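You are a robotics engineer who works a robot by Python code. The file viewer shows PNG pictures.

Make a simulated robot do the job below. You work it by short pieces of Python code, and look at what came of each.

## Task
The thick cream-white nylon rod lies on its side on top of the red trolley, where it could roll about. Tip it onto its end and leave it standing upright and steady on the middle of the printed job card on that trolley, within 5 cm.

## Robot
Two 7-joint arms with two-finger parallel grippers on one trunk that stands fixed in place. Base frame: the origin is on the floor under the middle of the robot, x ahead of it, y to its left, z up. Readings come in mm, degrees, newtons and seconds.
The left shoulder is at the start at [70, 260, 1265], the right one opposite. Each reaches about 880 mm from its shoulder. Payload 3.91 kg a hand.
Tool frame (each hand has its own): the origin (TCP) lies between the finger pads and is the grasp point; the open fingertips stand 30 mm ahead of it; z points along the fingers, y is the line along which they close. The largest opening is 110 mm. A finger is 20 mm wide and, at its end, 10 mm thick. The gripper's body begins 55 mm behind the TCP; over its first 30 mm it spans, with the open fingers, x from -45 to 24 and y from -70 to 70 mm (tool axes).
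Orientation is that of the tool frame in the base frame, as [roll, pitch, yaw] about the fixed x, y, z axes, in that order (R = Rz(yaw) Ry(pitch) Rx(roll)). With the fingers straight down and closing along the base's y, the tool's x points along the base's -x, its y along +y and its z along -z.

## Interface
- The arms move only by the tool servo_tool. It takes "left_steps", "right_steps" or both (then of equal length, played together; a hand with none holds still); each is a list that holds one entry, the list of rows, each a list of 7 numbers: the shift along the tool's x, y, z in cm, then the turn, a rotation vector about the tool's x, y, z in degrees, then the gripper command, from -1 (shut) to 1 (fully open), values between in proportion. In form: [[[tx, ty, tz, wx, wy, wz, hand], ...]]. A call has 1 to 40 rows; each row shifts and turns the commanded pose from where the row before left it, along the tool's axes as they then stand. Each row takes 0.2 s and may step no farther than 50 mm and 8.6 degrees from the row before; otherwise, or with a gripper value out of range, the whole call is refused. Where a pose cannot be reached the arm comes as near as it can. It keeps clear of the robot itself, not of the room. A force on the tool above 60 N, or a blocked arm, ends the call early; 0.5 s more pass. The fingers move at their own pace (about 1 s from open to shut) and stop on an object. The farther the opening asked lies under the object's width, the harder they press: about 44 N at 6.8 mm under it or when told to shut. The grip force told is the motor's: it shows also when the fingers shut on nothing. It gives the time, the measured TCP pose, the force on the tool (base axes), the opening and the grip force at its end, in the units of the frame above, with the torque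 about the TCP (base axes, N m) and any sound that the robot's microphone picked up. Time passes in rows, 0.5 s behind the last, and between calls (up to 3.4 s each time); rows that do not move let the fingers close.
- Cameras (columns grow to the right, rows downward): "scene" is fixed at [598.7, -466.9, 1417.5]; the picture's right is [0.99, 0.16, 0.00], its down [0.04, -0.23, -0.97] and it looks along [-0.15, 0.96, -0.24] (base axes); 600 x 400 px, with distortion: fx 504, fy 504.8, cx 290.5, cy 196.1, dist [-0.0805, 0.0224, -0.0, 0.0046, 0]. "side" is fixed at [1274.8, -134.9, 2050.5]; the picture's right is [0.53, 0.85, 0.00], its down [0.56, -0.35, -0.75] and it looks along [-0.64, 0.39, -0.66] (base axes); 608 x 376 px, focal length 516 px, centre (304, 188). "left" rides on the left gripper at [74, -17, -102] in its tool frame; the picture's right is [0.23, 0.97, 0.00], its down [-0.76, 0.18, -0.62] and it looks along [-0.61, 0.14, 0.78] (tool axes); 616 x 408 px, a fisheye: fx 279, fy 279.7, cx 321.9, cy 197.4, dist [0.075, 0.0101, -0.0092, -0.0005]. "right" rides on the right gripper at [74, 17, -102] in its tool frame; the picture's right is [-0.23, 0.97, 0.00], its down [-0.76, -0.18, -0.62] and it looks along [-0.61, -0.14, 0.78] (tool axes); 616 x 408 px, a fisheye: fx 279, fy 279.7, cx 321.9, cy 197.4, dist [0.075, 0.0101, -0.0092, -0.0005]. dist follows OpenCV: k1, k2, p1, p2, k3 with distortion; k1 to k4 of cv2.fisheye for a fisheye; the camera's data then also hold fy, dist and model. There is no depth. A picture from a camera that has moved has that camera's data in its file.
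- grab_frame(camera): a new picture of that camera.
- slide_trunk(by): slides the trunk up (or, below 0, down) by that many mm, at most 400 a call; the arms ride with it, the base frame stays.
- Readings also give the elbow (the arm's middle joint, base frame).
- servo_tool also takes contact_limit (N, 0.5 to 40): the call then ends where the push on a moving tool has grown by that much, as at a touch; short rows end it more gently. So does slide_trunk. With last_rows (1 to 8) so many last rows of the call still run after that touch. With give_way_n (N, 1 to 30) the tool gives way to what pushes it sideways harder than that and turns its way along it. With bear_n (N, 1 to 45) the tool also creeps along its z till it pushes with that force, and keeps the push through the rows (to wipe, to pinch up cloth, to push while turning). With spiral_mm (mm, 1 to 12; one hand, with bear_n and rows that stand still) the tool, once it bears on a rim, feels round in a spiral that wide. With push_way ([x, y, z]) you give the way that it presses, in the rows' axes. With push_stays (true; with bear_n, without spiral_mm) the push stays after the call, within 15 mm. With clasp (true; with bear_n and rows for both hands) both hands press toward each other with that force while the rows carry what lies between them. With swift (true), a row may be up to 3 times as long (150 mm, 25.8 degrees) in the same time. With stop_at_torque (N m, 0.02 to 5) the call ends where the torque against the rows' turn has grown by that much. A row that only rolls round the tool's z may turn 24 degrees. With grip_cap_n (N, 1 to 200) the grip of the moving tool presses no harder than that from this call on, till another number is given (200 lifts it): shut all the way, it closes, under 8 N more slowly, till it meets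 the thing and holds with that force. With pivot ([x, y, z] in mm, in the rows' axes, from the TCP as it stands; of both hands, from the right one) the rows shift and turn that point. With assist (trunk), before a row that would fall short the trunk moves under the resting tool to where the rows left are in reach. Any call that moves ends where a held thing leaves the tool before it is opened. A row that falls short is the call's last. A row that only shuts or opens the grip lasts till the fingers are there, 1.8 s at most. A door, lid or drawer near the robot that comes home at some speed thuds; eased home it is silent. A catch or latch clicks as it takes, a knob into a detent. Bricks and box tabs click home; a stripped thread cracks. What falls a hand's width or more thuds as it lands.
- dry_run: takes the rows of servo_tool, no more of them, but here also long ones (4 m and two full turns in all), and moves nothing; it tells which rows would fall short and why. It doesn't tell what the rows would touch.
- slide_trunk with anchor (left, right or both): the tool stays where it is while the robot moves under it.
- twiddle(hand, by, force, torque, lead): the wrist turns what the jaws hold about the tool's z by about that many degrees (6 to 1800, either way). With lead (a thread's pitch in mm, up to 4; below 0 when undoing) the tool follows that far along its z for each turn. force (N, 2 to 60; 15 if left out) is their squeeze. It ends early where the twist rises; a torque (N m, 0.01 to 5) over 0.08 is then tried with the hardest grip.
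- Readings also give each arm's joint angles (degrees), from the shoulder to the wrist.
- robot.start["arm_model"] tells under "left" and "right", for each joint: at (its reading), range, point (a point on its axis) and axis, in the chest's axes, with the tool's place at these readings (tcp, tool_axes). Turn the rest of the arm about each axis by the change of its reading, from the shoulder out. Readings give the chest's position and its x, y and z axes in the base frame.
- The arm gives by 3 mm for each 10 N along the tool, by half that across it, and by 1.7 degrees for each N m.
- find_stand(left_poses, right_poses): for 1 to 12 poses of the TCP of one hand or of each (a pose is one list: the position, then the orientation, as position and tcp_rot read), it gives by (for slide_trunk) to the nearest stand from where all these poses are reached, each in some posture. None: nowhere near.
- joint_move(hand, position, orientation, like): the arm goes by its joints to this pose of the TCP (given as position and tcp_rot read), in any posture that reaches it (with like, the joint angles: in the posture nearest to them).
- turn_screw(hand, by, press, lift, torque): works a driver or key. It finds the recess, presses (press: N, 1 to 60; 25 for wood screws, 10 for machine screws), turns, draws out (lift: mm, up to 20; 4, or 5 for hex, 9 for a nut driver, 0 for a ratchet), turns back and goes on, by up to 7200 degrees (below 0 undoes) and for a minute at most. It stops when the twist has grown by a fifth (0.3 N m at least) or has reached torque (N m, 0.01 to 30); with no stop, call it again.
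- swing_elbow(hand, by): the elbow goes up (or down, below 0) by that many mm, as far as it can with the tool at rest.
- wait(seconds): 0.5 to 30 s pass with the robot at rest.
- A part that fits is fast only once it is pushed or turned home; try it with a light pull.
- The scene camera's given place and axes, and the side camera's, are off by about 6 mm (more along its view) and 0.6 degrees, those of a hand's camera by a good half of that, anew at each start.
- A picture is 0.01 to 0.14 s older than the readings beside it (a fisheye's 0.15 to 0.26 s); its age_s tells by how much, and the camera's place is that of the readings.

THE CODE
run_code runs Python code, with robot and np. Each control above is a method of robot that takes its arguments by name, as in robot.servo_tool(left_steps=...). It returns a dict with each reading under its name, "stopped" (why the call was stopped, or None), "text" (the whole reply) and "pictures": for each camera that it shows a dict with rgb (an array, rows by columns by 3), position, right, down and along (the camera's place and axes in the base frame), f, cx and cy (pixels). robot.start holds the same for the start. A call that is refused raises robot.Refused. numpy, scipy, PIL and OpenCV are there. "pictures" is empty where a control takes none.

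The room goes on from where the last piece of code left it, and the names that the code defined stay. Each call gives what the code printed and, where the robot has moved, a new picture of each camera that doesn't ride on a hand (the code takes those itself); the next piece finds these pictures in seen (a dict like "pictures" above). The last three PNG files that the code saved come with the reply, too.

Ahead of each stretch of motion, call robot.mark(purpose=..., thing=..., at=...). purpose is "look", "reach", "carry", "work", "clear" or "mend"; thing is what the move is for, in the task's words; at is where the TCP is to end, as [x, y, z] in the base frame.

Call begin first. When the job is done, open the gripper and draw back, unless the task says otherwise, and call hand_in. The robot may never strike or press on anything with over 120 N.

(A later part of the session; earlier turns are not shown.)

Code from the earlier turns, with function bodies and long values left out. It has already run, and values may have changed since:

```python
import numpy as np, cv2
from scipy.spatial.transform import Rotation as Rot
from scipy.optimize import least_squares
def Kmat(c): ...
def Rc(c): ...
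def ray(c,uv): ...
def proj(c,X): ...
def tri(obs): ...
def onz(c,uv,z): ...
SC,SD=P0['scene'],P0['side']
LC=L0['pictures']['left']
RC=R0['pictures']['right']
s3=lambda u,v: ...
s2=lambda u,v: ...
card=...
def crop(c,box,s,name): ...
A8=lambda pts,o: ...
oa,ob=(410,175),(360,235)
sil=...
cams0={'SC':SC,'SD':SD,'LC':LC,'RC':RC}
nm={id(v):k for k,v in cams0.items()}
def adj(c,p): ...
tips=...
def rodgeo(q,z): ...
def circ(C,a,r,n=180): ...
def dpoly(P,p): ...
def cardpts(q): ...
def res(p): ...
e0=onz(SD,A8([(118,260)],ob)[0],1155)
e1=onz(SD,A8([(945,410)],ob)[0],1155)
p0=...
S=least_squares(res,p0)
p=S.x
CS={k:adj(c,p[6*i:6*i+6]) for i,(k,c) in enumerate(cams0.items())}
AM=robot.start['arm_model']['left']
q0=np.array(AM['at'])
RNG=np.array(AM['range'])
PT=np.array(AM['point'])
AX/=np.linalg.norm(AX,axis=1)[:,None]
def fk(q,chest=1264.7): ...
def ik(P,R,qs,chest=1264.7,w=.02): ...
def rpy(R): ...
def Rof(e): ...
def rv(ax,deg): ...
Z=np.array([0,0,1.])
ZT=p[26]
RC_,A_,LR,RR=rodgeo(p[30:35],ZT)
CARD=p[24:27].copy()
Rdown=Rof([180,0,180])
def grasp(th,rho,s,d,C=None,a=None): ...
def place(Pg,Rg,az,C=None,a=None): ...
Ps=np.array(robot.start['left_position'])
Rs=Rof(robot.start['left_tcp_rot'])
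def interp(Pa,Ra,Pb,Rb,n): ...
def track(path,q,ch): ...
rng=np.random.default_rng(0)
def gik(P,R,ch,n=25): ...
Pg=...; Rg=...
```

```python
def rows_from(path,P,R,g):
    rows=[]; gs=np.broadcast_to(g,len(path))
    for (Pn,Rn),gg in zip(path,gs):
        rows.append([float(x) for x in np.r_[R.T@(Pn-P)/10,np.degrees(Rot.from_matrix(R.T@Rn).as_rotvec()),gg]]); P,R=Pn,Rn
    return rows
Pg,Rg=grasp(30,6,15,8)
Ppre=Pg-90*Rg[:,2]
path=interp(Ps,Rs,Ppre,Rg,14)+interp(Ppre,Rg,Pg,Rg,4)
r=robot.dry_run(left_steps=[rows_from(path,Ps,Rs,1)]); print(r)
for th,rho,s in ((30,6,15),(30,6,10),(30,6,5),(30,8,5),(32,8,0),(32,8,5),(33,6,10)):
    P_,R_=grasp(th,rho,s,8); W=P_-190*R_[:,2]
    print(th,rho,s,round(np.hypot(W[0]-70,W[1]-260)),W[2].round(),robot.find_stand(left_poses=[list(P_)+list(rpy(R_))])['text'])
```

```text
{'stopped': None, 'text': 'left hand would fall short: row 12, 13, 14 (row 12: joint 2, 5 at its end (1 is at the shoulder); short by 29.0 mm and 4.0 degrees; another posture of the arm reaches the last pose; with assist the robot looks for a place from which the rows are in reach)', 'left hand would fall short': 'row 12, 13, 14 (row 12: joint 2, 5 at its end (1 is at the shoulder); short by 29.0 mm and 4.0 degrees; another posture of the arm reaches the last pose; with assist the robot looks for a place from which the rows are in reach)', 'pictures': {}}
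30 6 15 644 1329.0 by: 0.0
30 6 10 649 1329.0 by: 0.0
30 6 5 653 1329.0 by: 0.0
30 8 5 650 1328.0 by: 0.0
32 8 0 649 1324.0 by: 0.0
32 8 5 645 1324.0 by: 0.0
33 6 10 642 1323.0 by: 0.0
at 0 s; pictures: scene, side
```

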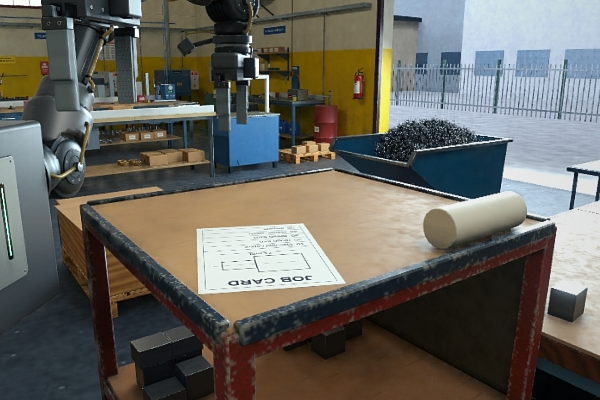

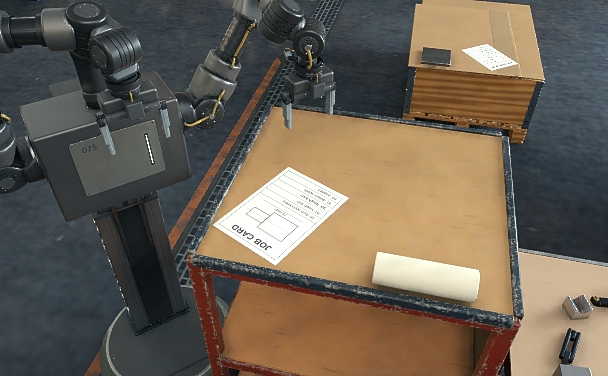

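```python
def family(P,R,ch,n=60):
    S_=[q for e,q in gik(P,R,ch,n) if e<.3]
    S_.sort(key=lambda q:q[2]); return S_
Pg,Rg=grasp(30,6,12,8); Ppre=Pg-90*Rg[:,2]
ch=1264.7
print('grasp')
for q in family(Pg,Rg,ch,50): print(q,fk(q,ch)[2][3])
print('pre',Ppre)
F=family(Ppre,Rg,ch,50)
for q in F:
    T=np.array([fk(q0+(q-q0)*t,ch)[0] for t in np.linspace(0,1,21)]); E=np.array([fk(q0+(q-q0)*t,ch)[2][3] for t in np.linspace(0,1,21)])
    u=(Ppre-Ps)/np.linalg.norm(Ppre-Ps); dev=np.linalg.norm(np.cross(T-Ps,u),axis=1).max()
    print(q,fk(q,ch)[2][3],'dev',round(dev),'zmin',T[:,2].min().round(),'len',np.linalg.norm(np.diff(T,axis=0),axis=1).sum().round(),'elb',E[:,2].min().round())
```

```text
grasp
[ 109.1   14.3 -145.2   28.3  -58.5   28.3  161.2] [ 428.9  336.  1362.2]
[100.1  16.4 -52.    2.  -63.1 -47.7 101.7] [ 430.7  343.4 1348.7]
[100.1  16.4 -52.    2.  -63.1 -47.7 101.7] [ 430.7  343.4 1348.7]
[100.1  16.4 -52.    2.  -63.1 -47.7 101.7] [ 430.7  343.4 1348.7]
[ 99.6  17.1 -51.1   3.8 -63.7 -48.9 102.4] [ 430.3  347.9 1345.7]
[ 96.8  19.6 -43.8  11.1 -64.9 -56.2 103.2] [ 428.4  366.7 1329.9]
[ 90.1  21.6 -26.3  22.2 -62.4 -71.8  97.8] [ 426.8  386.3 1293.5]
[ 77.   12.  -12.9  41.1  41.8 -91.   -0. ] [ 438.7  332.1 1210.5]
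[ 79.2  10.2 -11.2  36.3  49.8 -87.6  -8.3] [ 442.5  321.1 1224.6]
[ 79.4  10.  -10.9  35.8  50.5 -87.2  -9.1] [ 442.8  320.  1226.2]
[ 73.4  15.3 -10.5  49.1  14.6 -94.8  24.4] [ 429.8  354.3 1189.1]
[ 73.2  15.5 -10.1  49.4  12.2 -94.9  26.4] [ 429.3  355.6 1188.4]
[ 73.2  15.6  -9.9  49.5  10.8 -95.   27.6] [ 429.   356.3 1188.1]
[ 81.    8.9  -8.8  32.6  54.4 -84.4 -13.5] [ 444.7  313.4 1236.3]
[ 73.   16.2  -7.8  50.1  -0.4 -95.2  36.9] [ 427.5  361.5 1187.5]
[ 80.   19.7  -7.3  38.  -47.5 -88.9  78.9] [ 427.3  383.9 1232.9]
[ 73.5  16.9  -5.6  49.2 -13.9 -94.9  48.2] [ 426.7  367.1 1191.6]
[ 74.   17.2  -5.   48.4 -19.3 -94.6  52.8] [ 426.7  369.4 1194.9]
[ 74.6  17.5  -4.5  47.3 -24.4 -94.2  57.1] [ 426.7  371.6 1198.8]
[ 75.2  17.8  -4.3  46.4 -28.  -93.8  60.3] [ 426.8  373.3 1202.2]
[ 93.9   4.8  18.2   9.7  64.8 -54.6 -30.1] [ 443.3  301.4 1319.5]
[ 97.5   6.1  23.5   2.   63.  -47.9 -28.4] [ 438.   312.  1341.8]
[ 97.5   6.1  23.5   2.   63.  -47.9 -28.4] [ 438.   312.  1341.8]
[ 97.5   6.1  23.5   2.   63.  -47.9 -28.4] [ 438.   312.  1341.8]
[104.2   7.3 109.6  17.6  64.   27.8 -79.3] [ 432.8  337.  1345.8]
[102.5  12.7 117.8   6.   64.2  37.5 -77.1] [ 427.4  370.2 1329.4]
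[101.4  14.8 124.    2.   63.   43.6 -78.5] [ 425.6  381.3 1318.9]
[101.4  14.8 124.    2.   63.   43.6 -78.5] [ 425.6  381.3 1318.9]
pre [ 744.5  423.9 1242.5]
[ 119.    18.7 -128.9   39.9  -73.6   15.   156.6] [ 399.7  358.2 1425.1] dev 303 zmin 995.0 len 947.0 elb 1225.0
[ 115.1   19.2 -113.6   32.5  -80.6    3.3  147.8] [ 407.3  357.4 1409.1] dev 303 zmin 1010.0 len 939.0 elb 1224.0
[ 112.6   19.1 -101.8   27.2  -84.    -6.7  141.9] [ 411.6  355.2 1400.3] dev 306 zmin 1023.0 len 936.0 elb 1224.0
[ 90.8   7.6 -22.5  27.   84.  -96.6 -38.2] [ 446.1  298.4 1298.5] dev 489 zmin 1215.0 len 1296.0 elb 1182.0
[ 90.8   7.6 -22.5  27.   84.  -96.6 -38.2] [ 446.1  298.4 1298.5] dev 489 zmin 1215.0 len 1296.0 elb 1182.0
[  77.6   17.5  -22.    58.8   33.  -110.4   12.3] [ 432.1  362.3 1214.9] dev 376 zmin 1235.0 len 955.0 elb 1160.0
[  77.6   17.5  -21.8   58.9   32.6 -110.4   12.6] [ 432.   362.4 1214.6] dev 376 zmin 1235.0 len 954.0 elb 1160.0
[  77.5   17.4  -21.5   59.1   31.6 -110.3   13.3] [ 431.9  362.4 1213.9] dev 375 zmin 1235.0 len 951.0 elb 1160.0
[  76.9   17.3  -19.5   60.1   26.9 -110.2   16.9] [ 431.4  362.6 1210.7] dev 369 zmin 1235.0 len 938.0 elb 1158.0
[  76.2   17.1  -16.7   61.1   20.1 -110.    21.9] [ 430.9  362.4 1207. ] dev 362 zmin 1235.0 len 921.0 elb 1156.0
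[  75.8   16.7  -14.    61.9   13.5 -109.9   26.8] [ 430.7  361.6 1204.3] dev 356 zmin 1235.0 len 908.0 elb 1155.0
[  75.3   16.    -9.3   62.4    1.9 -109.8   35.2] [ 430.8  359.4 1201.8] dev 347 zmin 1234.0 len 889.0 elb 1153.0
[  75.3   16.    -9.1   62.4    1.5 -109.8   35.5] [ 430.9  359.3 1201.7] dev 347 zmin 1234.0 len 889.0 elb 1153.0
[  75.3   15.9   -8.7   62.4    0.3 -109.8   36.4] [ 430.9  359.1 1201.7] dev 346 zmin 1233.0 len 887.0 elb 1153.0
[  75.3   15.7   -7.6   62.4   -2.3 -109.8   38.2] [ 431.1  358.5 1201.6] dev 345 zmin 1233.0 len 884.0 elb 1153.0
[  75.3   15.5   -6.4   62.4   -5.4 -109.8   40.5] [ 431.3  357.7 1201.7] dev 343 zmin 1232.0 len 881.0 elb 1152.0
[  77.8   13.4    5.9   57.3  -39.3 -110.6   65.7] [ 435.5  350.6 1217.5] dev 337 zmin 1220.0 len 879.0 elb 1158.0
[  82.6   13.3   11.7   47.6  -62.8 -111.1   85.6] [ 437.6  352.9 1247.4] dev 348 zmin 1201.0 len 916.0 elb 1173.0
[  82.9   13.4   11.8   46.8  -64.1 -111.1   86.8] [ 437.6  353.4 1249.7] dev 349 zmin 1200.0 len 919.0 elb 1174.0
[  83.5   13.5   12.    45.5  -66.2 -110.9   88.9] [ 437.5  354.4 1253.7] dev 350 zmin 1198.0 len 924.0 elb 1176.0
[  84.2   13.7   12.    44.1  -68.3 -110.7   90.8] [ 437.3  355.6 1257.8] dev 352 zmin 1195.0 len 930.0 elb 1179.0
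[106.4  -2.2  69.3  27.   84.   -6.7 -68.7] [ 430.7  274.2 1382.4] dev 549 zmin 1189.0 len 2035.0 elb 1203.0
[116.3  -6.2 110.3  47.9  62.2  25.6 -94.9] [ 414.8  248.1 1423.1] dev 514 zmin 1130.0 len 2239.0 elb 1209.0
[ 123.6   -5.   132.4   57.2   39.3   35.9 -114.2] [ 397.2  249.5 1456.9] dev 509 zmin 1091.0 len 2311.0 elb 1217.0
[ 123.8   -4.9  133.2   57.5   38.3   36.2 -115.1] [ 396.5  250.  1458.2] dev 508 zmin 1089.0 len 2313.0 elb 1217.0
at 0 s; pictures: none, as the robot has not moved
```

```python
def rodpath(Cg,ag,Pg,Rg,az,lift=45,hov=25,n=22):
    # rod-centre path: lift, turn upright on the way, come down over the card
    Pp,Rp=place(Pg,Rg,az,Cg,ag); off=Rg.T@(Cg-Pg); w=Rot.from_matrix(Rp@Rg.T).as_rotvec()
    out=[]; Ce=CARD+Z*(LR/2+hov)
    for t in np.linspace(0,1,n+1)[1:]:
        C0=Cg+Z*lift; R=Rot.from_rotvec(w*t).as_matrix()@Rg
        C=C0+(Ce-C0)*t; C[2]=C0[2]+(Ce[2]-C0[2])*np.sin(t*np.pi/2)+30*np.sin(np.pi*t)
        out.append((C-R@off,R))
    return out,(Pp,Rp)
Pg,Rg=grasp(32,6,20,12); Ppre=Pg-90*Rg[:,2]; W=Pg-190*Rg[:,2]; print(Pg,np.hypot(W[0]-70,W[1]-260),W)
for ch in (1264.7,1365):
    F=family(Pg,Rg,ch,40); last=None
    for q in F:
        if last is not None and abs(q[2]-last)<20 or q[2]>5: continue
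        last=q[2]; print('ch',ch,'grasp',q,fk(q,ch)[2][3])
        o=track(interp(Pg,Rg,Ppre,Rg,4),q,ch); print('   pre',o[-1][0],round(o[-1][1],1))
        for az in (-90,-65):
            pa,(Pp,Rp)=rodpath(RC_,A_,Pg,Rg,az)
            o=track(interp(Pg,Rg,Pg+Z*45-A_*15,Rg,3)+pa+[(Pp,Rp)],q,ch)
            Q=np.array([x[0] for x in o]); print('   az',az,'err',round(max(x[1] for x in o),1),'elbmin',round(min(x[2][2] for x in o)),'end',o[-1][0],o[-1][2],'margin',np.minimum(Q-RNG[:,0],RNG[:,1]-Q).min(0).round())
```

```text
[ 774.5  442.9 1168.2] 633.6309186686933 [ 691.5  383.5 1328.4]
ch 1264.7 grasp [ 114.4   16.9 -147.    42.9  -54.7   22.1  170. ] [ 414.7  353.9 1393. ]
   pre [ 126.    18.6 -143.1   55.7  -62.7   19.7  172. ] 0.0
   az -90 err 85.8 elbmin 1403 end [ 135.    44.2 -147.    81.6  -84.    98.8  172. ] [ 288.4  511.9 1446.3] margin [31. 38.  0. 36.  0. 15.  0.]
   az -65 err 150.3 elbmin 1403 end [ 132.1   47.4 -147.    77.   -84.   102.5  172. ] [ 286.7  526.9 1425.6] margin [33. 39.  0. 38.  0. 12.  0.]
ch 1264.7 grasp [ 106.8   18.5 -115.6   27.3  -71.3    2.5  146.8] [ 425.8  353.6 1358.2]
   pre [ 116.5   23.  -110.7   44.3  -81.5   -2.5  155.1] 0.0
   az -90 err 85.8 elbmin 1368 end [ 135.    44.2 -147.    81.6  -84.    98.8  172. ] [ 288.4  511.9 1446.3] margin [31. 37.  0. 19.  0. 15.  0.]
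   az -65 err 150.3 elbmin 1368 end [ 132.1   47.4 -147.    77.   -84.   102.5  172. ] [ 286.7  526.9 1425.6] margin [33. 37.  0. 18.  0. 12.  0.]
ch 1264.7 grasp [ 98.5  21.  -62.9  19.  -75.  -42.1 121.6] [ 427.   369.8 1332.2]
   pre [ 114.7   23.4 -104.3   42.3  -84.    -7.5  152.5] 0.0
   az -90 err 279.7 elbmin 1328 end [  97.6   22.9   54.7    2.     1.1 -115.    82.5] [ 403.3  430.3 1327.7] margin [61. 40. 84.  0.  0.  0. 48.]
   az -65 err 286.3 elbmin 1280 end [  91.8   25.6   81.     2.   -74.  -115.   165.6] [ 397.8  450.8 1279.9] margin [61. 40. 66.  0.  0.  0.  6.]
ch 1264.7 grasp [ 85.3  21.9 -18.7  32.4 -67.5 -79.9 102. ] [ 426.   391.8 1264.9]
   pre [  86.7   12.4   16.    39.   -84.  -115.   105.3] 3.5
   az -90 err 279.7 elbmin 1274 end [  97.6   22.9   54.7    2.     1.1 -115.    82.4] [ 403.3  430.3 1327.8] margin [61. 41. 92.  0.  0.  0. 50.]
   az -65 err 286.3 elbmin 1274 end [  91.8   25.6   81.     2.   -74.  -115.   165.6] [ 397.8  450.8 1279.9] margin [64. 38. 66.  0.  0.  0.  6.]
ch 1365 grasp [ 101.1   22.7 -122.7   40.6  -60.2    1.   159.5] [ 425.6  381.6 1417.9]
   pre [ 111.7   27.5 -119.    59.3  -70.4   -3.8  167.8] 0.0
   az -90 err 93.2 elbmin 1429 end [ 117.1   50.1 -134.5   79.3  -84.    88.8  172. ] [ 311.   536.1 1463.9] margin [44. 46.  4. 40.  0. 21.  0.]
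   az -65 err 151.6 elbmin 1429 end [ 118.    47.1 -147.    73.5  -84.   101.5  172. ] [ 320.7  525.5 1468.8] margin [45. 46.  0. 41.  0. 14.  0.]
ch 1365 grasp [ 94.6  24.6 -95.6  34.  -67.9 -17.3 143.5] [ 426.   389.1 1390.6]
   pre [101.9  29.8 -91.4  53.1 -82.2 -21.9 157. ] 0.0
   az -90 err 93.2 elbmin 1400 end [ 117.1   50.1 -134.5   79.3  -84.    88.8  172. ] [ 311.   536.1 1463.9] margin [44. 48.  4. 32.  0. 21.  0.]
   az -65 err 151.6 elbmin 1400 end [ 118.    47.1 -147.    73.5  -84.   101.5  172. ] [ 320.7  525.5 1468.8] margin [45. 48.  0. 34.  0. 14.  0.]
ch 1365 grasp [ 73.9  24.1 -24.   40.  -61.1 -72.5 102.8] [ 414.5  403.  1294.9]
   pre [  72.3   12.4   14.6   52.   -84.  -109.1  105.9] 0.0
   az -90 err 271.0 elbmin 1301 end [  77.9   24.7   72.6    2.   -36.  -115.   104.8] [ 396.   444.8 1304.9] margin [74. 36. 74.  0.  0.  0. 46.]
   az -65 err 277.8 elbmin 1272 end [  73.5   25.7   90.     2.   -84.  -115.   160.2] [ 383.9  452.  1272.2] margin [73. 35. 57.  0.  0.  0.  8.]
ch 1365 grasp [ 71.3   3.8   4.9  38.2  63.4 -68.8 -25.9] [ 437.3  287.4 1273.2]
   pre [  73.2   16.3  -37.6   51.9   84.  -109.   -24.9] 0.0
   az -90 err 271.0 elbmin 1280 end [  84.4   20.8   41.8    2.    36.9 -115.    35.1] [ 417.   413.3 1354.6] margin [ 72.  27. 102.   0.   0.   0. 125.]
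   az -65 err 277.7 elbmin 1280 end [  85.3   20.1   35.8    2.    84.  -115.     5.1] [ 420.   406.9 1361.9] margin [ 72.  27. 111.   0.   0.   0. 138.]
at 0 s; pictures: none, as the robot has not moved
```

```python
FL=rv(Z,180)
def show(F,ch,k=2,step=18):
    last=None
    for q in F:
        if last is not None and np.abs(q-last).max()<step: continue
        last=q; print('    ',q.round(),fk(q,ch)[2][3].round())
ch=1350
for az in (-135,-110,-85,-55):
    Pp,Rp=place(Pg,Rg,az); print('az',az); show(family(Pp,Rp,ch,30),ch,step=25)
```

```text
az -135
     [ 123.   40. -138.   88.  -84.   83.  161.] [ 335.  489. 1497.]
     [-48. 147.  -4.  93.  58.  85. -98.] [ 326.  468. 1539.]
     [-53. 140.  36.  91. -70.  85. 172.] [ 324.  491. 1511.]
az -110
     [ 137.   61. -147.  106.  -31.   68. -132.] [ 222.  584. 1477.]
     [ 107.   67.  -97.  103.  -69.   62. -147.] [ 239.  597. 1397.]
     [  90.   66.  -72.  100.  -84.   58. -152.] [ 253.  592. 1359.]
     [ -37.  123.   20.  107.  -15.   69. -126.] [ 223.  571. 1504.]
     [ -56.  114.   56.  105.  -51.   66. -141.] [ 227.  594. 1437.]
az -85
     [ 138.   80. -134.  119.  -37.   45. -112.] [ 146.  628. 1403.]
     [ 107.   82.  -97.  119.  -47.   44. -114.] [ 152.  630. 1372.]
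     [  68.   79.  -49.  118.  -58.   43. -116.] [ 163.  628. 1334.]
     [-30. 146. -29. 118.  51.  44. -95.] [ 247.  485. 1600.]
     [  45.   66.   -9.  116.  -84.   38. -120.] [ 204.  603. 1258.]
     [ -19.  112.    8.  119.  -12.   47. -108.] [ 148.  608. 1480.]
     [ -50.   99.   57.  119.  -40.   45. -113.] [ 148.  629. 1392.]
     [139.  22. 138. 117.  78.  40. -91.] [ 311.  422. 1595.]
az -55
     [ 118.   92. -104.  137.  -41.   14.  -87.] [  90.  639. 1352.]
     [ 80.  92. -67. 137. -39.  14. -88.] [  88.  639. 1359.]
     [-22. 147. -38. 137.  49.  14. -93.] [ 208.  482. 1625.]
     [ -1. 120. -20. 136.   5.  13. -90.] [ 102.  592. 1531.]
     [ 16. 101. -15. 137. -24.  14. -89.] [  81.  633. 1421.]
     [  9.  80.  16. 137. -55.  15. -87.] [ 109.  634. 1297.]
     [ 27.  61.  20. 138. -84.  17. -85.] [ 175.  595. 1207.]
     [ -1.  84.  21. 137. -48.  14. -87.] [  98.  638. 1323.]
     [-47.  88.  62. 137. -42.  14. -87.] [  90.  639. 1349.]
     [138.  16. 123. 138.  84.  17. -95.] [ 318.  392. 1605.]
     [158.  33. 142. 137.  49.  14. -93.] [ 209.  482. 1625.]
at 0 s; pictures: none, as the robot has not moved
```

```python
def graspF(th,rho,s,d,C=None,a=None):
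    P_,R_=grasp(th,rho,s,d,C,a); return P_,R_@FL
Pg,Rg=graspF(26,9,26,16); Ppre=Pg-80*Rg[:,2]; W=Pg-190*Rg[:,2]; print(Pg,rpy(Rg),np.hypot(W[0]-70,W[1]-260),W)
for ch in (1264.7,1325,1385):
    qpre,e=ik(Ppre,Rg,np.array([112,25,-122,55,-70,0,-15.]),ch); print('ch',ch,'pre',qpre,round(e,1))
    o=track(interp(Ppre,Rg,Pg,Rg,4),qpre,ch); qg=o[-1][0]; print('   grasp',qg,round(o[-1][1],1),o[-1][2])
    for az in (-110,-100,-90):
        pa,(Pp,Rp)=rodpath(RC_,A_,Pg,Rg,az)
        o=track(interp(Pg,Rg,Pg+Z*45-A_*15,Rg,3)+pa+[(Pp,Rp),(Pp-70*Rp[:,2],Rp)],qg,ch)
        Q=np.array([x[0] for x in o]); print('   az',az,'err',round(max(x[1] for x in o),1),'elbmin',round(min(x[2][2] for x in o)),'end',o[-2][0],o[-2][2],'margin',np.minimum(Q-RNG[:,0],RNG[:,1]-Q).min(0).round())
print(robot.find_stand(left_poses=[list(Pg)+list(rpy(Rg)),list(Pp)+list(rpy(Rp))])['text'])
```

```text
[ 768.9  439.1 1172.3] [170.  -25.7  49.5] 636.5590059077911 [ 691.2  398.9 1340.9]
ch 1264.7 pre [ 119.2   21.2 -124.5   40.5  -75.4   16.   -24.5] 0.0
   grasp [ 109.6   17.6 -130.    28.2  -67.1   21.4  -26.9] 0.0 [ 423.2  351.5 1369.4]
   az -110 err 11.1 elbmin 1350 end [ 119.7   65.6 -102.2   97.8  -69.5   75.    37.2] [ 233.1  591.9 1350.4] margin [ 26.  36.   0.  23.   0.  21. 135.]
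   az -100 err 2.7 elbmin 1322 end [115.8  73.4 -95.  105.3 -57.1  66.8  56.8] [ 195.3  613.6 1322.4] margin [ 32.  37.   0.  23.   0.  35. 114.]
   az -90 err 0.0 elbmin 1307 end [115.5  79.3 -93.3 112.  -48.7  58.2  70.3] [ 161.6  626.  1306.6] margin [ 34.  37.   3.  23.   0.  47. 100.]
ch 1325 pre [ 114.9   26.4 -120.3   50.6  -71.7    7.9  -18.6] 0.0
   grasp [ 105.4   22.1 -124.1   36.6  -63.5   12.1  -23.1] 0.0 [ 421.9  378.3 1404.1]
   az -110 err 0.0 elbmin 1381 end [ 110.9   67.5 -101.   100.2  -65.7   70.1   34.7] [ 233.4  598.  1381.1] margin [ 34.  43.   4.  31.   0.  27. 136.]
   az -100 err 0.0 elbmin 1359 end [106.7  75.  -94.7 107.3 -54.4  62.4  51.6] [ 193.2  617.3 1359.4] margin [ 41.  43.  19.  31.   0.  42. 118.]
   az -90 err 0.0 elbmin 1346 end [104.   81.  -91.2 113.9 -46.2  54.   64.1] [ 157.4  628.8 1346.2] margin [ 44.  44.  22.  30.   0.  52. 105.]
ch 1385 pre [ 110.    29.  -119.5   56.   -67.1    3.1  -14.8] 0.0
   grasp [ 100.2   23.7 -123.1   39.5  -58.6    8.1  -20.5] 0.0 [ 424.3  388.  1431.8]
   az -110 err 0.0 elbmin 1412 end [100.6  67.9 -98.3 100.1 -64.4  65.4  29.5] [ 238.4  599.1 1412. ] margin [ 47.  47.  16.  39.   0.  34. 141.]
   az -100 err 0.0 elbmin 1394 end [ 94.3  75.2 -90.5 107.1 -53.7  58.2  45. ] [ 196.5  617.7 1394.2] margin [ 51.  47.  24.  37.   0.  48. 125.]
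   az -90 err 0.0 elbmin 1386 end [ 89.5  81.2 -86.2 113.8 -44.1  50.1  57. ] [ 158.5  629.1 1386.3] margin [ 54.  47.  24.  30.   0.  55. 112.]
by: 0.0
at 0 s; pictures: scene, side
```

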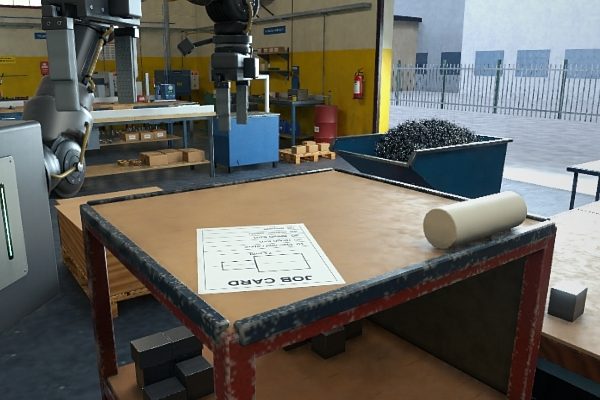

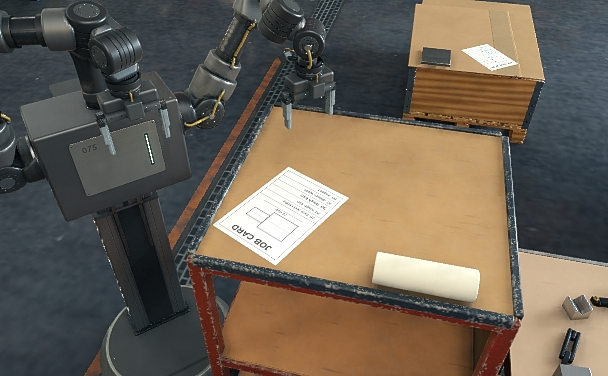

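```python
from scipy.optimize import minimize
ch=1385
def jpath(qa,qb,ch,n=17):
    o=[fk(qa+(qb-qa)*t,ch) for t in np.linspace(0,1,n)]
    return np.array([x[0] for x in o]),[x[1] for x in o],np.array([x[2] for x in o])
def stats(qa,qb,ch):
    T,Rr,J=jpath(qa,qb,ch); u=(T[-1]-T[0])/np.linalg.norm(T[-1]-T[0])
    tt=np.clip((T-T[0])@u,0,np.linalg.norm(T[-1]-T[0])); dev=np.linalg.norm(T-T[0]-np.outer(tt,u),axis=1).max()
    ln=np.linalg.norm(np.diff(T,axis=0),axis=1).sum(); rl=sum(np.degrees(Rot.from_matrix(a.T@b).magnitude()) for a,b in zip(Rr[:-1],Rr[1:]))
    return dev,min(T[0,2],T[-1,2])-T[:,2].min(),ln,rl,T[:,2].min(),J[:,3,2].min()
qpre,e=ik(Ppre,Rg,np.array([112,25,-122,55,-70,0,-15.]),ch)
print('direct',np.round(stats(q0,qpre,ch)))
def cost(q1):
    d,sk,ln,rl,zm,em=stats(q0,q1,ch); P1,R1,_=fk(q1,ch)
    l2=np.linalg.norm(Ppre-P1); r2=np.degrees(Rot.from_matrix(R1.T@Rg).magnitude())
    return ln+l2+1.5*(rl+r2)+.3*np.abs(q1-qpre).sum()+.1*max(0,d-150)**2+.3*max(0,sk-25)**2+.3*max(0,1290-zm)**2+max(0,q1[1]-60)**2+max(0,-78-q1[4])**2
for init in ([100,50,-90,80,-70,10,0],[120,40,-100,80,-60,0,20]):
    s=minimize(cost,np.array(init,float),method='L-BFGS-B',bounds=[(a+6,b-6) for a,b in RNG],options=dict(maxiter=60,eps=1e-3))
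    q1=s.x; P1,R1,_=fk(q1,ch); print(round(s.fun),q1,P1,(R1[:,2]*100).round(),np.round(stats(q0,q1,ch)))
T,Rr,J=jpath(q0,q1,ch,9)
for a,b,c in zip(T,Rr,J): print(a,(b[:,2]*100).round(),c[3].round())
```

```text
direct [ 260.  141.  856.  173. 1103. 1346.]
887 [ 18.8  60.5  23.4 113.2 -67.5  -6.3   6. ] [ 543.8  475.2 1316.7] [ 87. -38. -31.] [  42.    0.  270.  126. 1317. 1228.]
887 [ 18.8  60.5  23.4 113.2 -67.6  -6.3   6. ] [ 543.8  475.2 1316.7] [ 87. -38. -31.] [  42.    0.  270.  126. 1317. 1228.]
[ 343.8  439.9 1464.8] [   0.    0. -100.] [  87.  470. 1701.]
[ 363.2  463.9 1442.7] [ 14.  -8. -99.] [  79.  524. 1658.]
[ 385.5  481.2 1419.9] [ 27. -16. -95.] [  75.  569. 1606.]
[ 410.2  492.3 1397.8] [ 40. -24. -88.] [  76.  604. 1546.]
[ 436.6  497.6 1377.5] [ 53. -31. -79.] [  82.  627. 1482.]
[ 463.8  498.1 1359.4] [ 64. -36. -68.] [  93.  638. 1416.]
[ 491.2  494.3 1343.5] [ 74. -39. -55.] [ 109.  636. 1350.]
[ 518.   486.7 1329.4] [ 81. -40. -43.] [ 129.  622. 1287.]
[ 543.8  475.2 1316.7] [ 87. -38. -31.] [ 153.  595. 1228.]
at 0 s; pictures: none, as the robot has not moved
```

```python
for j1,j2 in ((85,62),(95,50),(100,40)):
    def cost2(q1): return cost(q1)+max(0,q1[1]-j2)**2+max(0,j1-q1[0])**2
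    s=minimize(cost2,np.array([100,50,-90,80,-70,10,0.]),method='L-BFGS-B',bounds=[(a+6,b-6) for a,b in RNG],options=dict(maxiter=60,eps=1e-3))
    q1=s.x; P1,R1,_=fk(q1,ch); print(round(s.fun),q1,P1,(R1[:,2]*100).round(),np.round(stats(q0,q1,ch)))
    T,Rr,J=jpath(q0,q1,ch,7)
    for a,b,c in zip(T,Rr,J): print('    ',a,(b[:,2]*100).round(),c[3].round())
    o=track(interp(P1,R1,Ppre,Rg,8)+interp(Ppre,Rg,Pg,Rg,3),q1,ch)
    for x in o[1::2]+o[-1:]: print('        ',x[0].round(),round(x[1],1))
```

```text
1119 [ 82.6  62.4 -23.4  80.9 -78.    7.8   9.2] [ 610.2  471.6 1501.7] [ 79. -54. -28.] [ 147.   27.  443.  126. 1438. 1377.]
     [ 343.8  439.9 1464.8] [   0.    0. -100.] [  87.  470. 1701.]
     [ 349.3  507.4 1475. ] [ 30. -14. -94.] [  31.  541. 1637.]
     [ 365.8  561.  1465.2] [ 53. -25. -81.] [  12.  595. 1554.]
     [ 404.6  589.9 1446.9] [ 68. -33. -65.] [  34.  628. 1470.]
     [ 466.7  586.  1437.6] [ 77. -41. -49.] [  92.  638. 1407.]
     [ 541.5  545.8 1453.3] [ 79. -48. -37.] [ 173.  625. 1378.]
     [ 610.2  471.6 1501.7] [ 79. -54. -28.] [ 258.  589. 1389.]
         [ 91.  58. -39.  75. -84.   2.  -4.] 0.0
         [ 98.  53. -59.  69. -84.  -4. -12.] 0.0
         [ 99.  43. -72.  61. -84. -12. -20.] 0.0
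         [ 98.  31. -84.  47. -82. -20. -30.] 0.0
         [ 94.  28. -87.  37. -73. -18. -37.] 0.0
         [ 92.  25. -88.  29. -69. -15. -42.] 0.0
1252 [ 92.2  54.8 -32.5  73.6 -78.   23.8  22.5] [ 612.   381.8 1540.9] [ 56. -80. -21.] [ 153.   27.  499.  130. 1438. 1380.]
     [ 343.8  439.9 1464.8] [   0.    0. -100.] [  87.  470. 1701.]
     [ 344.6  508.2 1475.4] [ 30. -20. -93.] [  26.  547. 1629.]
     [ 361.7  557.8 1461.9] [ 52. -37. -77.] [  11.  603. 1536.]
     [ 407.8  575.1 1442.2] [ 65. -51. -57.] [  46.  633. 1449.]
     [ 479.1  551.  1440.2] [ 68. -63. -38.] [ 121.  636. 1392.]
     [ 556.   484.4 1472.9] [ 64. -73. -26.] [ 215.  611. 1381.]
     [ 612.   381.8 1540.9] [ 56. -80. -21.] [ 300.  560. 1420.]
         [104.  52. -56.  63. -84.  22.   2.] 0.0
         [108.  47. -75.  59. -84.  15. -11.] 0.0
         [107.  40. -86.  56. -82.   2. -19.] 0.0
         [103.  31. -97.  50. -77. -11. -25.] 0.0
         [  98.   27. -100.   40.  -70.   -8.  -30.] 0.0
         [  95.   24. -102.   32.  -66.   -5.  -34.] 0.0
1389 [ 97.2  45.8 -43.1  56.  -78.   53.8  30.5] [ 606.8  318.8 1564.1] [ 15. -99.   3.] [ 152.   27.  546.  139. 1438. 1372.]
     [ 343.8  439.9 1464.8] [   0.    0. -100.] [  87.  470. 1701.]
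     [ 341.5  507.9 1477.8] [ 29. -31. -90.] [  25.  554. 1621.]
     [ 359.   556.  1462.3] [ 49. -56. -66.] [  18.  612. 1518.]
     [ 410.5  566.  1441. ] [ 55. -74. -38.] [  68.  637. 1426.]
     [ 487.9  527.6 1443.3] [ 48. -86. -13.] [ 159.  629. 1376.]
     [ 563.8  441.4 1486.3] [ 33. -94.   1.] [ 262.  587. 1382.]
     [ 606.8  318.8 1564.1] [ 15. -99.   3.] [ 344.  517. 1443.]
         [ 122.   42. -109.   48.  -62.   77.   15.] 0.0
         [ 125.   34. -132.   49.  -56.   68.    4.] 0.0
         [ 124.   30. -138.   56.  -53.   43.   -1.] 0.0
         [ 118.   24. -145.   62.  -50.   16.   -0.] 0.0
         [ 110.   22. -146.   54.  -46.   18.   -2.] 0.0
         [ 106.   21. -147.   48.  -44.   20.   -3.] 0.0
at 0 s; pictures: none, as the robot has not moved
```

```python
show(family(Pg,Rg,ch,50),ch,step=12)
print('pre'); Fp=family(Ppre,Rg,ch,50); show(Fp,ch,step=12)
for j3 in (-120,-100):
    qpre,e=ik(Ppre,Rg,np.array([112+(-j3-120)*.35,28,j3,55,-70,0,-15.]),ch)
    def cost3(q1):
        d,sk,ln,rl,zm,em=stats(q0,q1,ch); d2,sk2,ln2,rl2,zm2,em2=stats(q1,qpre,ch)
        return ln+ln2+1.2*(rl+rl2)+.3*(np.abs(q1-qpre).sum()+np.abs(q1-q0).sum())+.3*max(0,sk-25)**2+.3*max(0,sk2-5)**2+.3*max(0,1260-min(em,em2))**2+max(0,-78-q1[4])**2
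    for init in ([20,70,10,100,-70,0,20],[60,80,-40,90,-70,10,40]):
        s=minimize(cost3,np.array(init,float),method='L-BFGS-B',bounds=[(a+6,b-6) for a,b in RNG],options=dict(maxiter=60,eps=1e-3))
        q1=s.x; P1,R1,_=fk(q1,ch); print(round(s.fun),q1,P1,(R1[:,2]*100).round(),np.round(stats(q0,q1,ch)),np.round(stats(q1,qpre,ch)),qpre)
    for qa,qb in((q0,q1),(q1,qpre)):
        T,Rr,J=jpath(qa,qb,ch,7)
        for a,b,c in zip(T,Rr,J): print('    ',a,(b[:,2]*100).round(),c[3].round())
```

```text
[ 106.   21. -147.   48.  -44.   20.   -3.] [ 423.  378. 1461.]
     [ 103.   23. -133.   43.  -53.   14.  -13.] [ 423.  385. 1444.]
     [  96.   24. -106.   34.  -65.   -2.  -31.] [ 426.  389. 1415.]
     [ 86.  25. -61.  27. -71. -37. -55.] [ 424.  397. 1378.]
     [ 80.  25. -38.  30. -69. -55. -66.] [ 419.  404. 1350.]
     [ 75.  24. -23.  34. -65. -68. -75.] [ 416.  404. 1324.]
     [ 68.  21.  -6.  43. -54. -81. -92.] [ 411.  392. 1283.]
     [  63.   11.   -4.   51.   33.  -88. -172.] [ 414.  331. 1242.]
     [  61.   13.   -2.   55.   10.  -90. -152.] [ 406.  347. 1231.]
     [ 66.   8.  -2.  45.  49. -84. 172.] [ 424.  315. 1261.]
     [  65.   19.   -1.   47.  -44.  -85. -103.] [ 408.  383. 1263.]
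     [  60.   14.   -1.   56.   -1.  -90. -142.] [ 404.  353. 1230.]
     [  64.   18.    0.   50.  -38.  -87. -109.] [ 406.  377. 1254.]
     [  61.   16.    1.   55.  -16.  -90. -129.] [ 403.  362. 1235.]
     [ 76.   2.  20.  32.  67. -62. 145.] [ 443.  285. 1321.]
     [ 90.  -1.  80.  31.  68.  -9. 111.] [ 449.  284. 1392.]
     [108.   2. 147.  54.  23.  27.  57.] [ 437.  293. 1476.]
pre
     [ 119.   23. -147.   63.  -48.   17.    1.] [ 393.  395. 1531.]
     [ 114.   27. -131.   59.  -60.    9.   -9.] [ 396.  412. 1506.]
     [ 107.   30. -111.   54.  -71.   -2.  -19.] [ 400.  424. 1476.]
     [102.  31. -95.  50. -78. -13. -26.] [ 404.  428. 1451.]
     [ 96.  31. -76.  46. -84. -26. -33.] [ 409.  427. 1426.]
     [  68.   16.  -23.   56.   66. -106.  166.] [ 422.  350. 1275.]
     [  73.   12.  -23.   46.   84. -103.  147.] [ 434.  329. 1304.]
     [  67.   16.  -21.   59.   59. -106.  172.] [ 419.  353. 1268.]
     [  61.   15.   -4.   69.   10. -105. -150.] [ 405.  355. 1234.]
     [  63.   12.   11.   66.  -36. -105. -117.] [ 412.  347. 1245.]
     [  68.   12.   17.   57.  -64. -106.  -94.] [ 421.  350. 1273.]
     [101. -10.  94.  55.  69.   1.  90.] [ 441.  225. 1456.]
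     [107.  -9. 111.  60.  57.  12.  80.] [ 434.  227. 1488.]
     [113.  -7. 126.  64.  45.  19.  70.] [ 425.  237. 1516.]
     [119.  -3. 143.  68.  28.  25.  57.] [ 414.  258. 1545.]
1138 [ 108.7   66.2 -101.3   97.1  -67.7    5.    17.2] [ 572.1  456.5 1224.7] [ 42. -19. -89.] [ 191.   25.  578.  127. 1200. 1387.] [  18.    7.  174.   40. 1217. 1437.] [ 109.6   29.2 -118.3   55.7  -67.7    2.4  -15.4]
1138 [ 109.    66.4 -101.5   97.6  -67.7    5.    19.2] [ 570.2  456.4 1225.4] [ 42. -19. -89.] [ 191.   25.  576.  125. 1200. 1387.] [  18.    7.  175.   41. 1218. 1438.] [ 109.6   29.2 -118.3   55.7  -67.7    2.4  -15.4]
     [ 343.8  439.9 1464.8] [   0.    0. -100.] [  87.  470. 1701.]
     [ 316.5  539.2 1432.6] [ 21. -13. -97.] [  13.  543. 1631.]
     [ 316.1  591.8 1356.5] [ 35. -25. -90.] [ -13.  598. 1538.]
     [ 357.6  591.1 1273.4] [ 40. -35. -84.] [  15.  630. 1450.]
     [ 427.9  549.5 1216.7] [ 40. -40. -82.] [  84.  639. 1396.]
     [ 503.6  494.4 1200.4] [ 38. -36. -85.] [ 169.  626. 1392.]
     [ 570.2  456.4 1225.4] [ 42. -19. -89.] [ 241.  595. 1438.]
     [ 570.2  456.4 1225.4] [ 42. -19. -89.] [ 241.  595. 1438.]
     [ 601.   453.5 1220.8] [ 40. -14. -91.] [ 275.  573. 1448.]
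     [ 630.5  449.9 1218.3] [ 38.  -8. -92.] [ 306.  549. 1458.]
     [ 658.7  445.4 1218.6] [ 38.  -1. -93.] [ 334.  521. 1466.]
     [ 685.8  439.6 1222.5] [ 38.   6. -92.] [ 359.  490. 1474.]
     [ 711.7  432.  1230.5] [ 39.  14. -91.] [ 380.  456. 1481.]
     [ 736.2  422.1 1243.3] [ 41.  21. -89.] [ 399.  421. 1486.]
1123 [103.9  68.1 -91.7 101.4 -73.1   0.9  18.7] [ 557.9  455.8 1231.4] [ 43. -16. -89.] [ 187.   22.  558.  124. 1210. 1388.] [  15.    7.  185.   38. 1224. 1425.] [ 105.8   30.3 -107.1   52.9  -73.1   -4.5  -20.5]
1123 [103.9  68.1 -91.7 101.4 -73.1   0.9  18.7] [ 557.7  455.8 1231.4] [ 43. -16. -89.] [ 187.   22.  558.  124. 1210. 1388.] [  15.    7.  186.   38. 1224. 1425.] [ 105.8   30.3 -107.1   52.9  -73.1   -4.5  -20.5]
     [ 343.8  439.9 1464.8] [   0.    0. -100.] [  87.  470. 1701.]
     [ 317.1  536.  1434. ] [ 21. -11. -97.] [  16.  541. 1634.]
     [ 314.8  588.8 1362.7] [ 33. -21. -92.] [ -10.  595. 1544.]
     [ 351.3  592.2 1283.6] [ 39. -30. -87.] [  13.  628. 1458.]
     [ 416.9  555.8 1227.7] [ 40. -34. -85.] [  77.  639. 1401.]
     [ 490.8  501.8 1209.8] [ 39. -31. -87.] [ 159.  629. 1389.]
     [ 557.7  455.8 1231.4] [ 43. -16. -89.] [ 235.  600. 1425.]
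     [ 557.7  455.8 1231.4] [ 43. -16. -89.] [ 235.  600. 1425.]
     [ 593.1  452.9 1227.6] [ 42. -12. -90.] [ 270.  579. 1433.]
     [ 626.4  448.9 1225. ] [ 41.  -6. -91.] [ 303.  554. 1442.]
     [ 657.3  444.  1224.4] [ 40.  -0. -92.] [ 333.  526. 1449.]
     [ 686.   438.1 1226.8] [ 40.   6. -92.] [ 359.  495. 1457.]
     [ 712.4  430.9 1232.9] [ 40.  14. -91.] [ 382.  461. 1463.]
     [ 736.2  422.1 1243.3] [ 41.  21. -89.] [ 401.  425. 1469.]
at 0 s; pictures: none, as the robot has not moved
```

```python
_,Rpre=graspF(38,9,26,16); Ppre=Pg+Z*75-A_*40
def cost4(q1,j1):
    d,sk,ln,rl,zm,em=stats(q0,q1,ch); P1,R1,_=fk(q1,ch)
    l2=np.linalg.norm(Ppre-P1); r2=np.degrees(Rot.from_matrix(R1.T@Rpre).magnitude())
    return ln+l2+1.5*(rl+r2)+.1*max(0,d-130)**2+.3*max(0,sk-20)**2+.3*max(0,1290-zm)**2+max(0,q1[1]-62)**2+max(0,-72-q1[4])**2+max(0,j1-q1[0])**2
Q1={}
for j1 in (25,45,60,75):
    s=minimize(cost4,np.array([j1,60,35-j1,100,-70,0,0.]),args=(j1,),method='L-BFGS-B',bounds=[(a+6,b-6) for a,b in RNG],options=dict(maxiter=60,eps=1e-3))
    q1=s.x; Q1[j1]=q1; P1,R1,J=fk(q1,ch); print(round(s.fun),q1,P1,(R1[:,2]*100).round(),J[3],np.round(stats(q0,q1,ch)))
    o=track(interp(P1,R1,Ppre,Rpre,12)+interp(Ppre,Rpre,Pg,Rg,4),q1,ch)
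    for x in o[1::2]: print('        ',x[0].round(),round(x[1],1),x[2].round())
```

```text
788 [ 24.3  62.6  21.  117.9 -72.3 -13.7  25.1] [ 539.8  474.9 1337.6] [ 90. -27. -34.] [ 164.   600.8 1247. ] [  54.    0.  267.  111. 1338. 1247.]
         [ 42.  62.   2. 112. -79. -19.  18.] 0.0 [ 211.  595. 1275.]
         [ 58.  60. -18. 104. -84. -24.  12.] 0.0 [ 254.  582. 1306.]
         [ 74.  57. -40.  96. -84. -27.   6.] 0.0 [ 290.  567. 1346.]
         [ 85.  51. -58.  87. -84. -30.  -1.] 0.0 [ 329.  537. 1380.]
         [ 91.  42. -70.  75. -84. -34. -10.] 0.0 [ 368.  494. 1402.]
         [ 94.  33. -77.  60. -82. -38. -22.] 0.0 [ 404.  439. 1413.]
         [ 92.  31. -78.  48. -76. -31. -32.] 0.0 [ 410.  428. 1401.]
         [ 90.  25. -80.  28. -70. -22. -46.] 0.0 [ 426.  391. 1394.]
831 [ 43.6  62.7  -2.9 106.7 -72.3 -14.4  26.3] [ 593.9  460.4 1327.1] [ 85. -30. -44.] [ 213.2  595.3 1279.7] [ 106.    2.  378.  104. 1326. 1280.]
         [ 56.  59. -14. 100. -81. -20.  18.] 0.0 [ 257.  579. 1297.]
         [ 68.  56. -30.  94. -84. -24.  11.] 0.0 [ 288.  565. 1327.]
         [ 79.  53. -47.  87. -84. -26.   4.] 0.0 [ 317.  547. 1360.]
         [ 87.  47. -60.  79. -84. -30.  -3.] 0.0 [ 347.  520. 1387.]
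         [ 91.  40. -70.  70. -84. -34. -12.] 0.0 [ 377.  482. 1403.]
         [ 93.  33. -77.  60. -83. -38. -22.] 0.0 [ 404.  438. 1411.]
         [ 91.  31. -77.  48. -76. -32. -33.] 0.0 [ 410.  428. 1400.]
         [ 90.  25. -79.  28. -70. -22. -47.] 0.0 [ 426.  391. 1393.]
879 [ 57.8  63.6 -18.6  98.6 -72.5  -6.2  30.3] [ 612.7  446.6 1337. ] [ 78. -39. -50.] [ 235.3  594.5 1315.7] [ 133.    8.  432.  102. 1329. 1316.]
         [ 68.  59. -27.  92. -81. -12.  20.] 0.0 [ 274.  576. 1332.]
         [ 77.  55. -40.  86. -84. -17.  12.] 0.0 [ 304.  558. 1356.]
         [ 86.  51. -54.  81. -84. -21.   4.] 0.0 [ 329.  537. 1383.]
         [ 91.  45. -65.  75. -84. -25.  -4.] 0.0 [ 355.  510. 1402.]
         [ 93.  39. -72.  68. -84. -31. -12.] 0.0 [ 381.  476. 1412.]
         [ 94.  33. -79.  60. -82. -37. -21.] 0.0 [ 403.  439. 1415.]
         [ 92.  31. -80.  49. -76. -30. -32.] 0.0 [ 410.  428. 1403.]
         [ 91.  25. -81.  28. -70. -21. -46.] 0.0 [ 426.  391. 1395.]
957 [ 72.2  65.7 -33.3  93.4 -72.8  17.5  45.7] [ 585.7  402.6 1373. ] [ 58. -66. -48.] [ 241.2  597.6 1357.4] [ 138.   21.  432.  101. 1353. 1357.]
         [ 83.  60. -43.  85. -83.  10.  30.] 0.0 [ 281.  575. 1381.]
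         [ 93.  55. -59.  79. -84.   5.  19.] 0.0 [ 307.  555. 1413.]
         [ 99.  50. -71.  74. -84.  -2.   9.] 0.0 [ 333.  529. 1435.]
         [100.  44. -78.  70. -84. -10.   0.] 0.0 [ 358.  500. 1444.]
         [101.  38. -85.  66. -81. -19.  -8.] 0.0 [ 381.  469. 1446.]
         [100.  33. -93.  62. -77. -28. -16.] 0.0 [ 401.  438. 1441.]
         [ 97.  31. -94.  51. -72. -21. -26.] 0.0 [ 409.  426. 1423.]
         [ 94.  25. -96.  31. -68.  -9. -38.] 0.0 [ 426.  389. 1406.]
at 0 s; pictures: none, as the robot has not moved
```

```python
for tp in (30,38):
  _,Rpre=graspF(tp,9,26,16); Ppre=Pg+Z*85-A_*40
  qpre,e=ik(Ppre,Rpre,np.array([108,30,-110,60,-70,-10,-12.]),ch); print('pre',Ppre,qpre,e)
  def cost5(q1):
    d,sk,ln,rl,zm,em=stats(q0,q1,ch); d2,sk2,ln2,rl2,zm2,em2=stats(q1,qpre,ch)
    return ln+ln2+1.*(rl+rl2)+.3*max(0,sk-15)**2+.3*max(0,sk2-10)**2+.3*max(0,1250-min(em,em2))**2+max(0,-76-q1[4])**2+.03*max(0,d-70)**2+.03*max(0,d2-70)**2
  for j1 in (25,45):
    print(j1,np.round(stats(Q1[j1],qpre,ch)))
  s=minimize(cost5,Q1[25],method='L-BFGS-B',bounds=[(a+6,b-6) for a,b in RNG],options=dict(maxiter=80,eps=1e-3))
  q1=s.x; P1,R1,_=fk(q1,ch); print(round(s.fun),q1,P1,(R1[:,2]*100).round(),np.round(stats(q0,q1,ch)),np.round(stats(q1,qpre,ch)))
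  for qa,qb in((q0,q1),(q1,qpre)):
        T,Rr,J=jpath(qa,qb,ch,6)
        for a,b,c in zip(T,Rr,J): print('    ',a,(b[:,2]*100).round(),c[3].round())
```

```text
pre [ 740.7  410.7 1257.3] [ 108.2   29.2 -110.7   56.9  -71.7   -6.5  -15.5] 0.0022837004748274925
25 [ 163.   85.  465.   95. 1172. 1241.]
45 [ 125.   70.  358.   86. 1188. 1279.]
829 [ 82.  106.1 -23.  134.6 -71.8  24.   77.7] [ 340.8  466.6 1457. ] [ 81. -26. -53.] [  62.   16.  160.   85. 1441. 1426.] [  35.   14.  481.   98. 1243. 1405.]
     [ 343.8  439.9 1464.8] [   0.    0. -100.] [  87.  470. 1701.]
     [ 312.6  481.  1467.5] [ 21.  -4. -98.] [  11.  514. 1661.]
     [ 296.7  504.  1456.6] [ 39.  -8. -92.] [ -39.  552. 1601.]
     [ 299.5  508.5 1444.4] [ 56. -14. -82.] [ -60.  584. 1534.]
     [ 317.3  495.3 1442.2] [ 70. -20. -69.] [ -51.  609. 1472.]
     [ 340.8  466.6 1457. ] [ 81. -26. -53.] [ -18.  627. 1426.]
     [ 340.8  466.6 1457. ] [ 81. -26. -53.] [ -18.  627. 1426.]
     [ 445.8  466.8 1428.7] [ 74. -40. -54.] [  87.  639. 1408.]
     [ 549.5  441.8 1370.3] [ 64. -44. -63.] [ 190.  619. 1407.]
     [ 632.1  408.4 1300.2] [ 53. -35. -77.] [ 282.  572. 1422.]
     [ 691.7  394.9 1249.4] [ 45. -10. -89.] [ 354.  503. 1449.]
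     [ 740.7  410.7 1257.3] [ 45.  26. -86.] [ 401.  419. 1482.]
pre [ 740.7  410.7 1257.3] [ 108.4   30.7 -111.7   65.1  -70.3  -16.5   -9.2] 0.002615052309118019
25 [ 159.   79.  456.   96. 1179. 1242.]
45 [ 121.   64.  350.   87. 1193. 1280.]
829 [ 79.8 106.4 -17.8 137.8 -74.1  21.7  79.3] [ 334.3  466.6 1459.5] [ 83. -19. -53.] [  55.   16.  150.   85. 1444. 1431.] [  38.   14.  489.  100. 1243. 1405.]
     [ 343.8  439.9 1464.8] [   0.    0. -100.] [  87.  470. 1701.]
     [ 312.7  478.6 1467.1] [ 20.  -2. -98.] [  13.  513. 1662.]
     [ 296.4  500.3 1457.1] [ 39.  -5. -92.] [ -37.  551. 1604.]
     [ 297.8  504.7 1446.2] [ 56.  -9. -82.] [ -58.  583. 1538.]
     [ 313.2  492.9 1444.9] [ 71. -14. -69.] [ -51.  608. 1477.]
     [ 334.3  466.6 1459.5] [ 83. -19. -53.] [ -21.  626. 1431.]
     [ 334.3  466.6 1459.5] [ 83. -19. -53.] [ -21.  626. 1431.]
     [ 438.3  465.2 1431.3] [ 77. -34. -54.] [  82.  639. 1409.]
     [ 542.7  439.3 1373.3] [ 68. -37. -63.] [ 185.  621. 1405.]
     [ 627.   404.8 1302.4] [ 59. -27. -76.] [ 277.  576. 1419.]
     [ 688.8  391.8 1249.8] [ 52.  -2. -86.] [ 349.  510. 1446.]
     [ 740.7  410.7 1257.3] [ 52.  35. -78.] [ 396.  428. 1481.]
at 0 s; pictures: none, as the robot has not moved
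```

```python
_,Rpre=graspF(30,9,26,16); Ppre=Pg+Z*100-A_*45
qpre,e=ik(Ppre,Rpre,np.array([112,29,-118,60,-68,-3,-12.]),ch); print('pre',Ppre,qpre,e)
def cost6(q1):
    d,sk,ln,rl,zm,em=stats(q0,q1,ch); d2,sk2,ln2,rl2,zm2,em2=stats(q1,qpre,ch); P1=fk(q1,ch)[0]
    return ln+ln2+1.*(rl+rl2)+.3*max(0,sk-15)**2+.3*max(0,sk2-10)**2+max(0,-76-q1[4])**2+.02*max(0,d-70)**2+.03*max(0,d2-70)**2+.05*max(0,470-P1[0])**2
s=minimize(cost6,np.array([85,90,-35,120,-72,15,60.]),method='L-BFGS-B',bounds=[(a+6,b-6) for a,b in RNG],options=dict(maxiter=80,eps=1e-3))
q1=s.x; P1,R1,_=fk(q1,ch); print(round(s.fun),q1,P1,(R1[:,2]*100).round(),np.round(stats(q0,q1,ch)),np.round(stats(q1,qpre,ch)))
def handpts(w=110):
    o=[[x,sg*y,z] for x in(-10,10) for sg in(-1,1) for y in(w/2,w/2+10) for z in(30,15,0,-25)]
    o+=[[x,y,z] for x in(-45,24) for y in np.linspace(-70,70,15) for z in(-55,-85)]
    o+=[[74+x,-17+y,-102+z] for x in(-20,20) for y in(-20,20) for z in(-20,20)]
    return np.array(o,float)
def clear(P,R,w=110,C=None,a=None):
    C=RC_ if C is None else C; a=A_ if a is None else a
    X=handpts(w)@R.T+P; u=(X-C)@a; r=np.linalg.norm(X-C-np.outer(u,a),axis=1)
    dr=r-RR; da=np.abs(u)-LR/2; d=np.where((dr>0)&(da>0),np.hypot(dr,da),np.maximum(dr,da))
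    return round(d.min(),1),round(X[:,2].min()-ZT,1)
for qa,qb in((q0,q1),(q1,qpre)):
    T,Rr,J=jpath(qa,qb,ch,8)
    for a,b,c in zip(T,Rr,J): print('    ',a,(b[:,2]*100).round(),c[3].round(),clear(a,b))
print(clear(Pg,Rg))
```

```text
pre [ 737.2  407.2 1272.3] [ 112.3   28.2 -117.8   59.3  -69.6   -1.6  -11.8] 0.0006566551842098069
950 [ 90.1  91.8 -44.9  99.  -74.7  21.3  38.7] [ 460.6  566.5 1439.7] [ 78. -37. -50.] [ 111.   20.  311.   97. 1420. 1407.] [  39.   18.  386.   89. 1254. 1406.]
     [ 343.8  439.9 1464.8] [   0.    0. -100.] [  87.  470. 1701.] (np.float64(427.6), np.float64(312.0))
     [ 328.6  495.  1474.5] [ 20.  -7. -98.] [  28.  513. 1665.] (np.float64(449.9), np.float64(316.9))
     [ 318.6  540.9 1468.6] [ 37. -14. -92.] [ -14.  551. 1614.] (np.float64(464.1), np.float64(310.8))
     [ 320.7  574.6 1452.3] [ 51. -20. -84.] [ -33.  583. 1556.] (np.float64(463.9), np.float64(298.8))
     [ 338.5  594.1 1433.6] [ 62. -25. -74.] [ -30.  608. 1499.] (np.float64(448.0), np.float64(275.4))
     [ 371.1  598.5 1421. ] [ 70. -30. -65.] [  -6.  626. 1451.] (np.float64(419.0), np.float64(255.4))
     [ 414.1  588.6 1421.7] [ 75. -34. -57.] [  33.  636. 1419.] (np.float64(382.9), np.float64(246.8))
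     [ 460.6  566.5 1439.7] [ 78. -37. -50.] [  80.  639. 1407.] (np.float64(347.0), np.float64(255.2))
     [ 460.6  566.5 1439.7] [ 78. -37. -50.] [  80.  639. 1407.] (np.float64(347.0), np.float64(255.2))
     [ 523.4  537.8 1396.1] [ 71. -41. -57.] [ 142.  632. 1407.] (np.float64(272.5), np.float64(210.7))
     [ 577.1  502.3 1353.1] [ 63. -41. -66.] [ 201.  615. 1413.] (np.float64(201.9), np.float64(166.9))
     [ 620.8  466.8 1313.4] [ 55. -37. -75.] [ 256.  589. 1424.] (np.float64(141.0), np.float64(127.3))
     [ 655.6  437.2 1280.6] [ 48. -28. -83.] [ 304.  554. 1440.] (np.float64(93.0), np.float64(96.7))
     [ 684.5  417.5 1259.2] [ 44. -13. -89.] [ 343.  512. 1460.] (np.float64(59.0), np.float64(79.8))
     [ 710.9  408.5 1254.6] [ 42.   5. -90.] [ 374.  465. 1481.] (np.float64(44.2), np.float64(80.8))
     [ 737.2  407.2 1272.3] [ 45.  26. -86.] [ 396.  414. 1503.] (np.float64(55.8), np.float64(108.7))
(np.float64(8.8), np.float64(8.4))
at 0 s; pictures: none, as the robot has not moved
```

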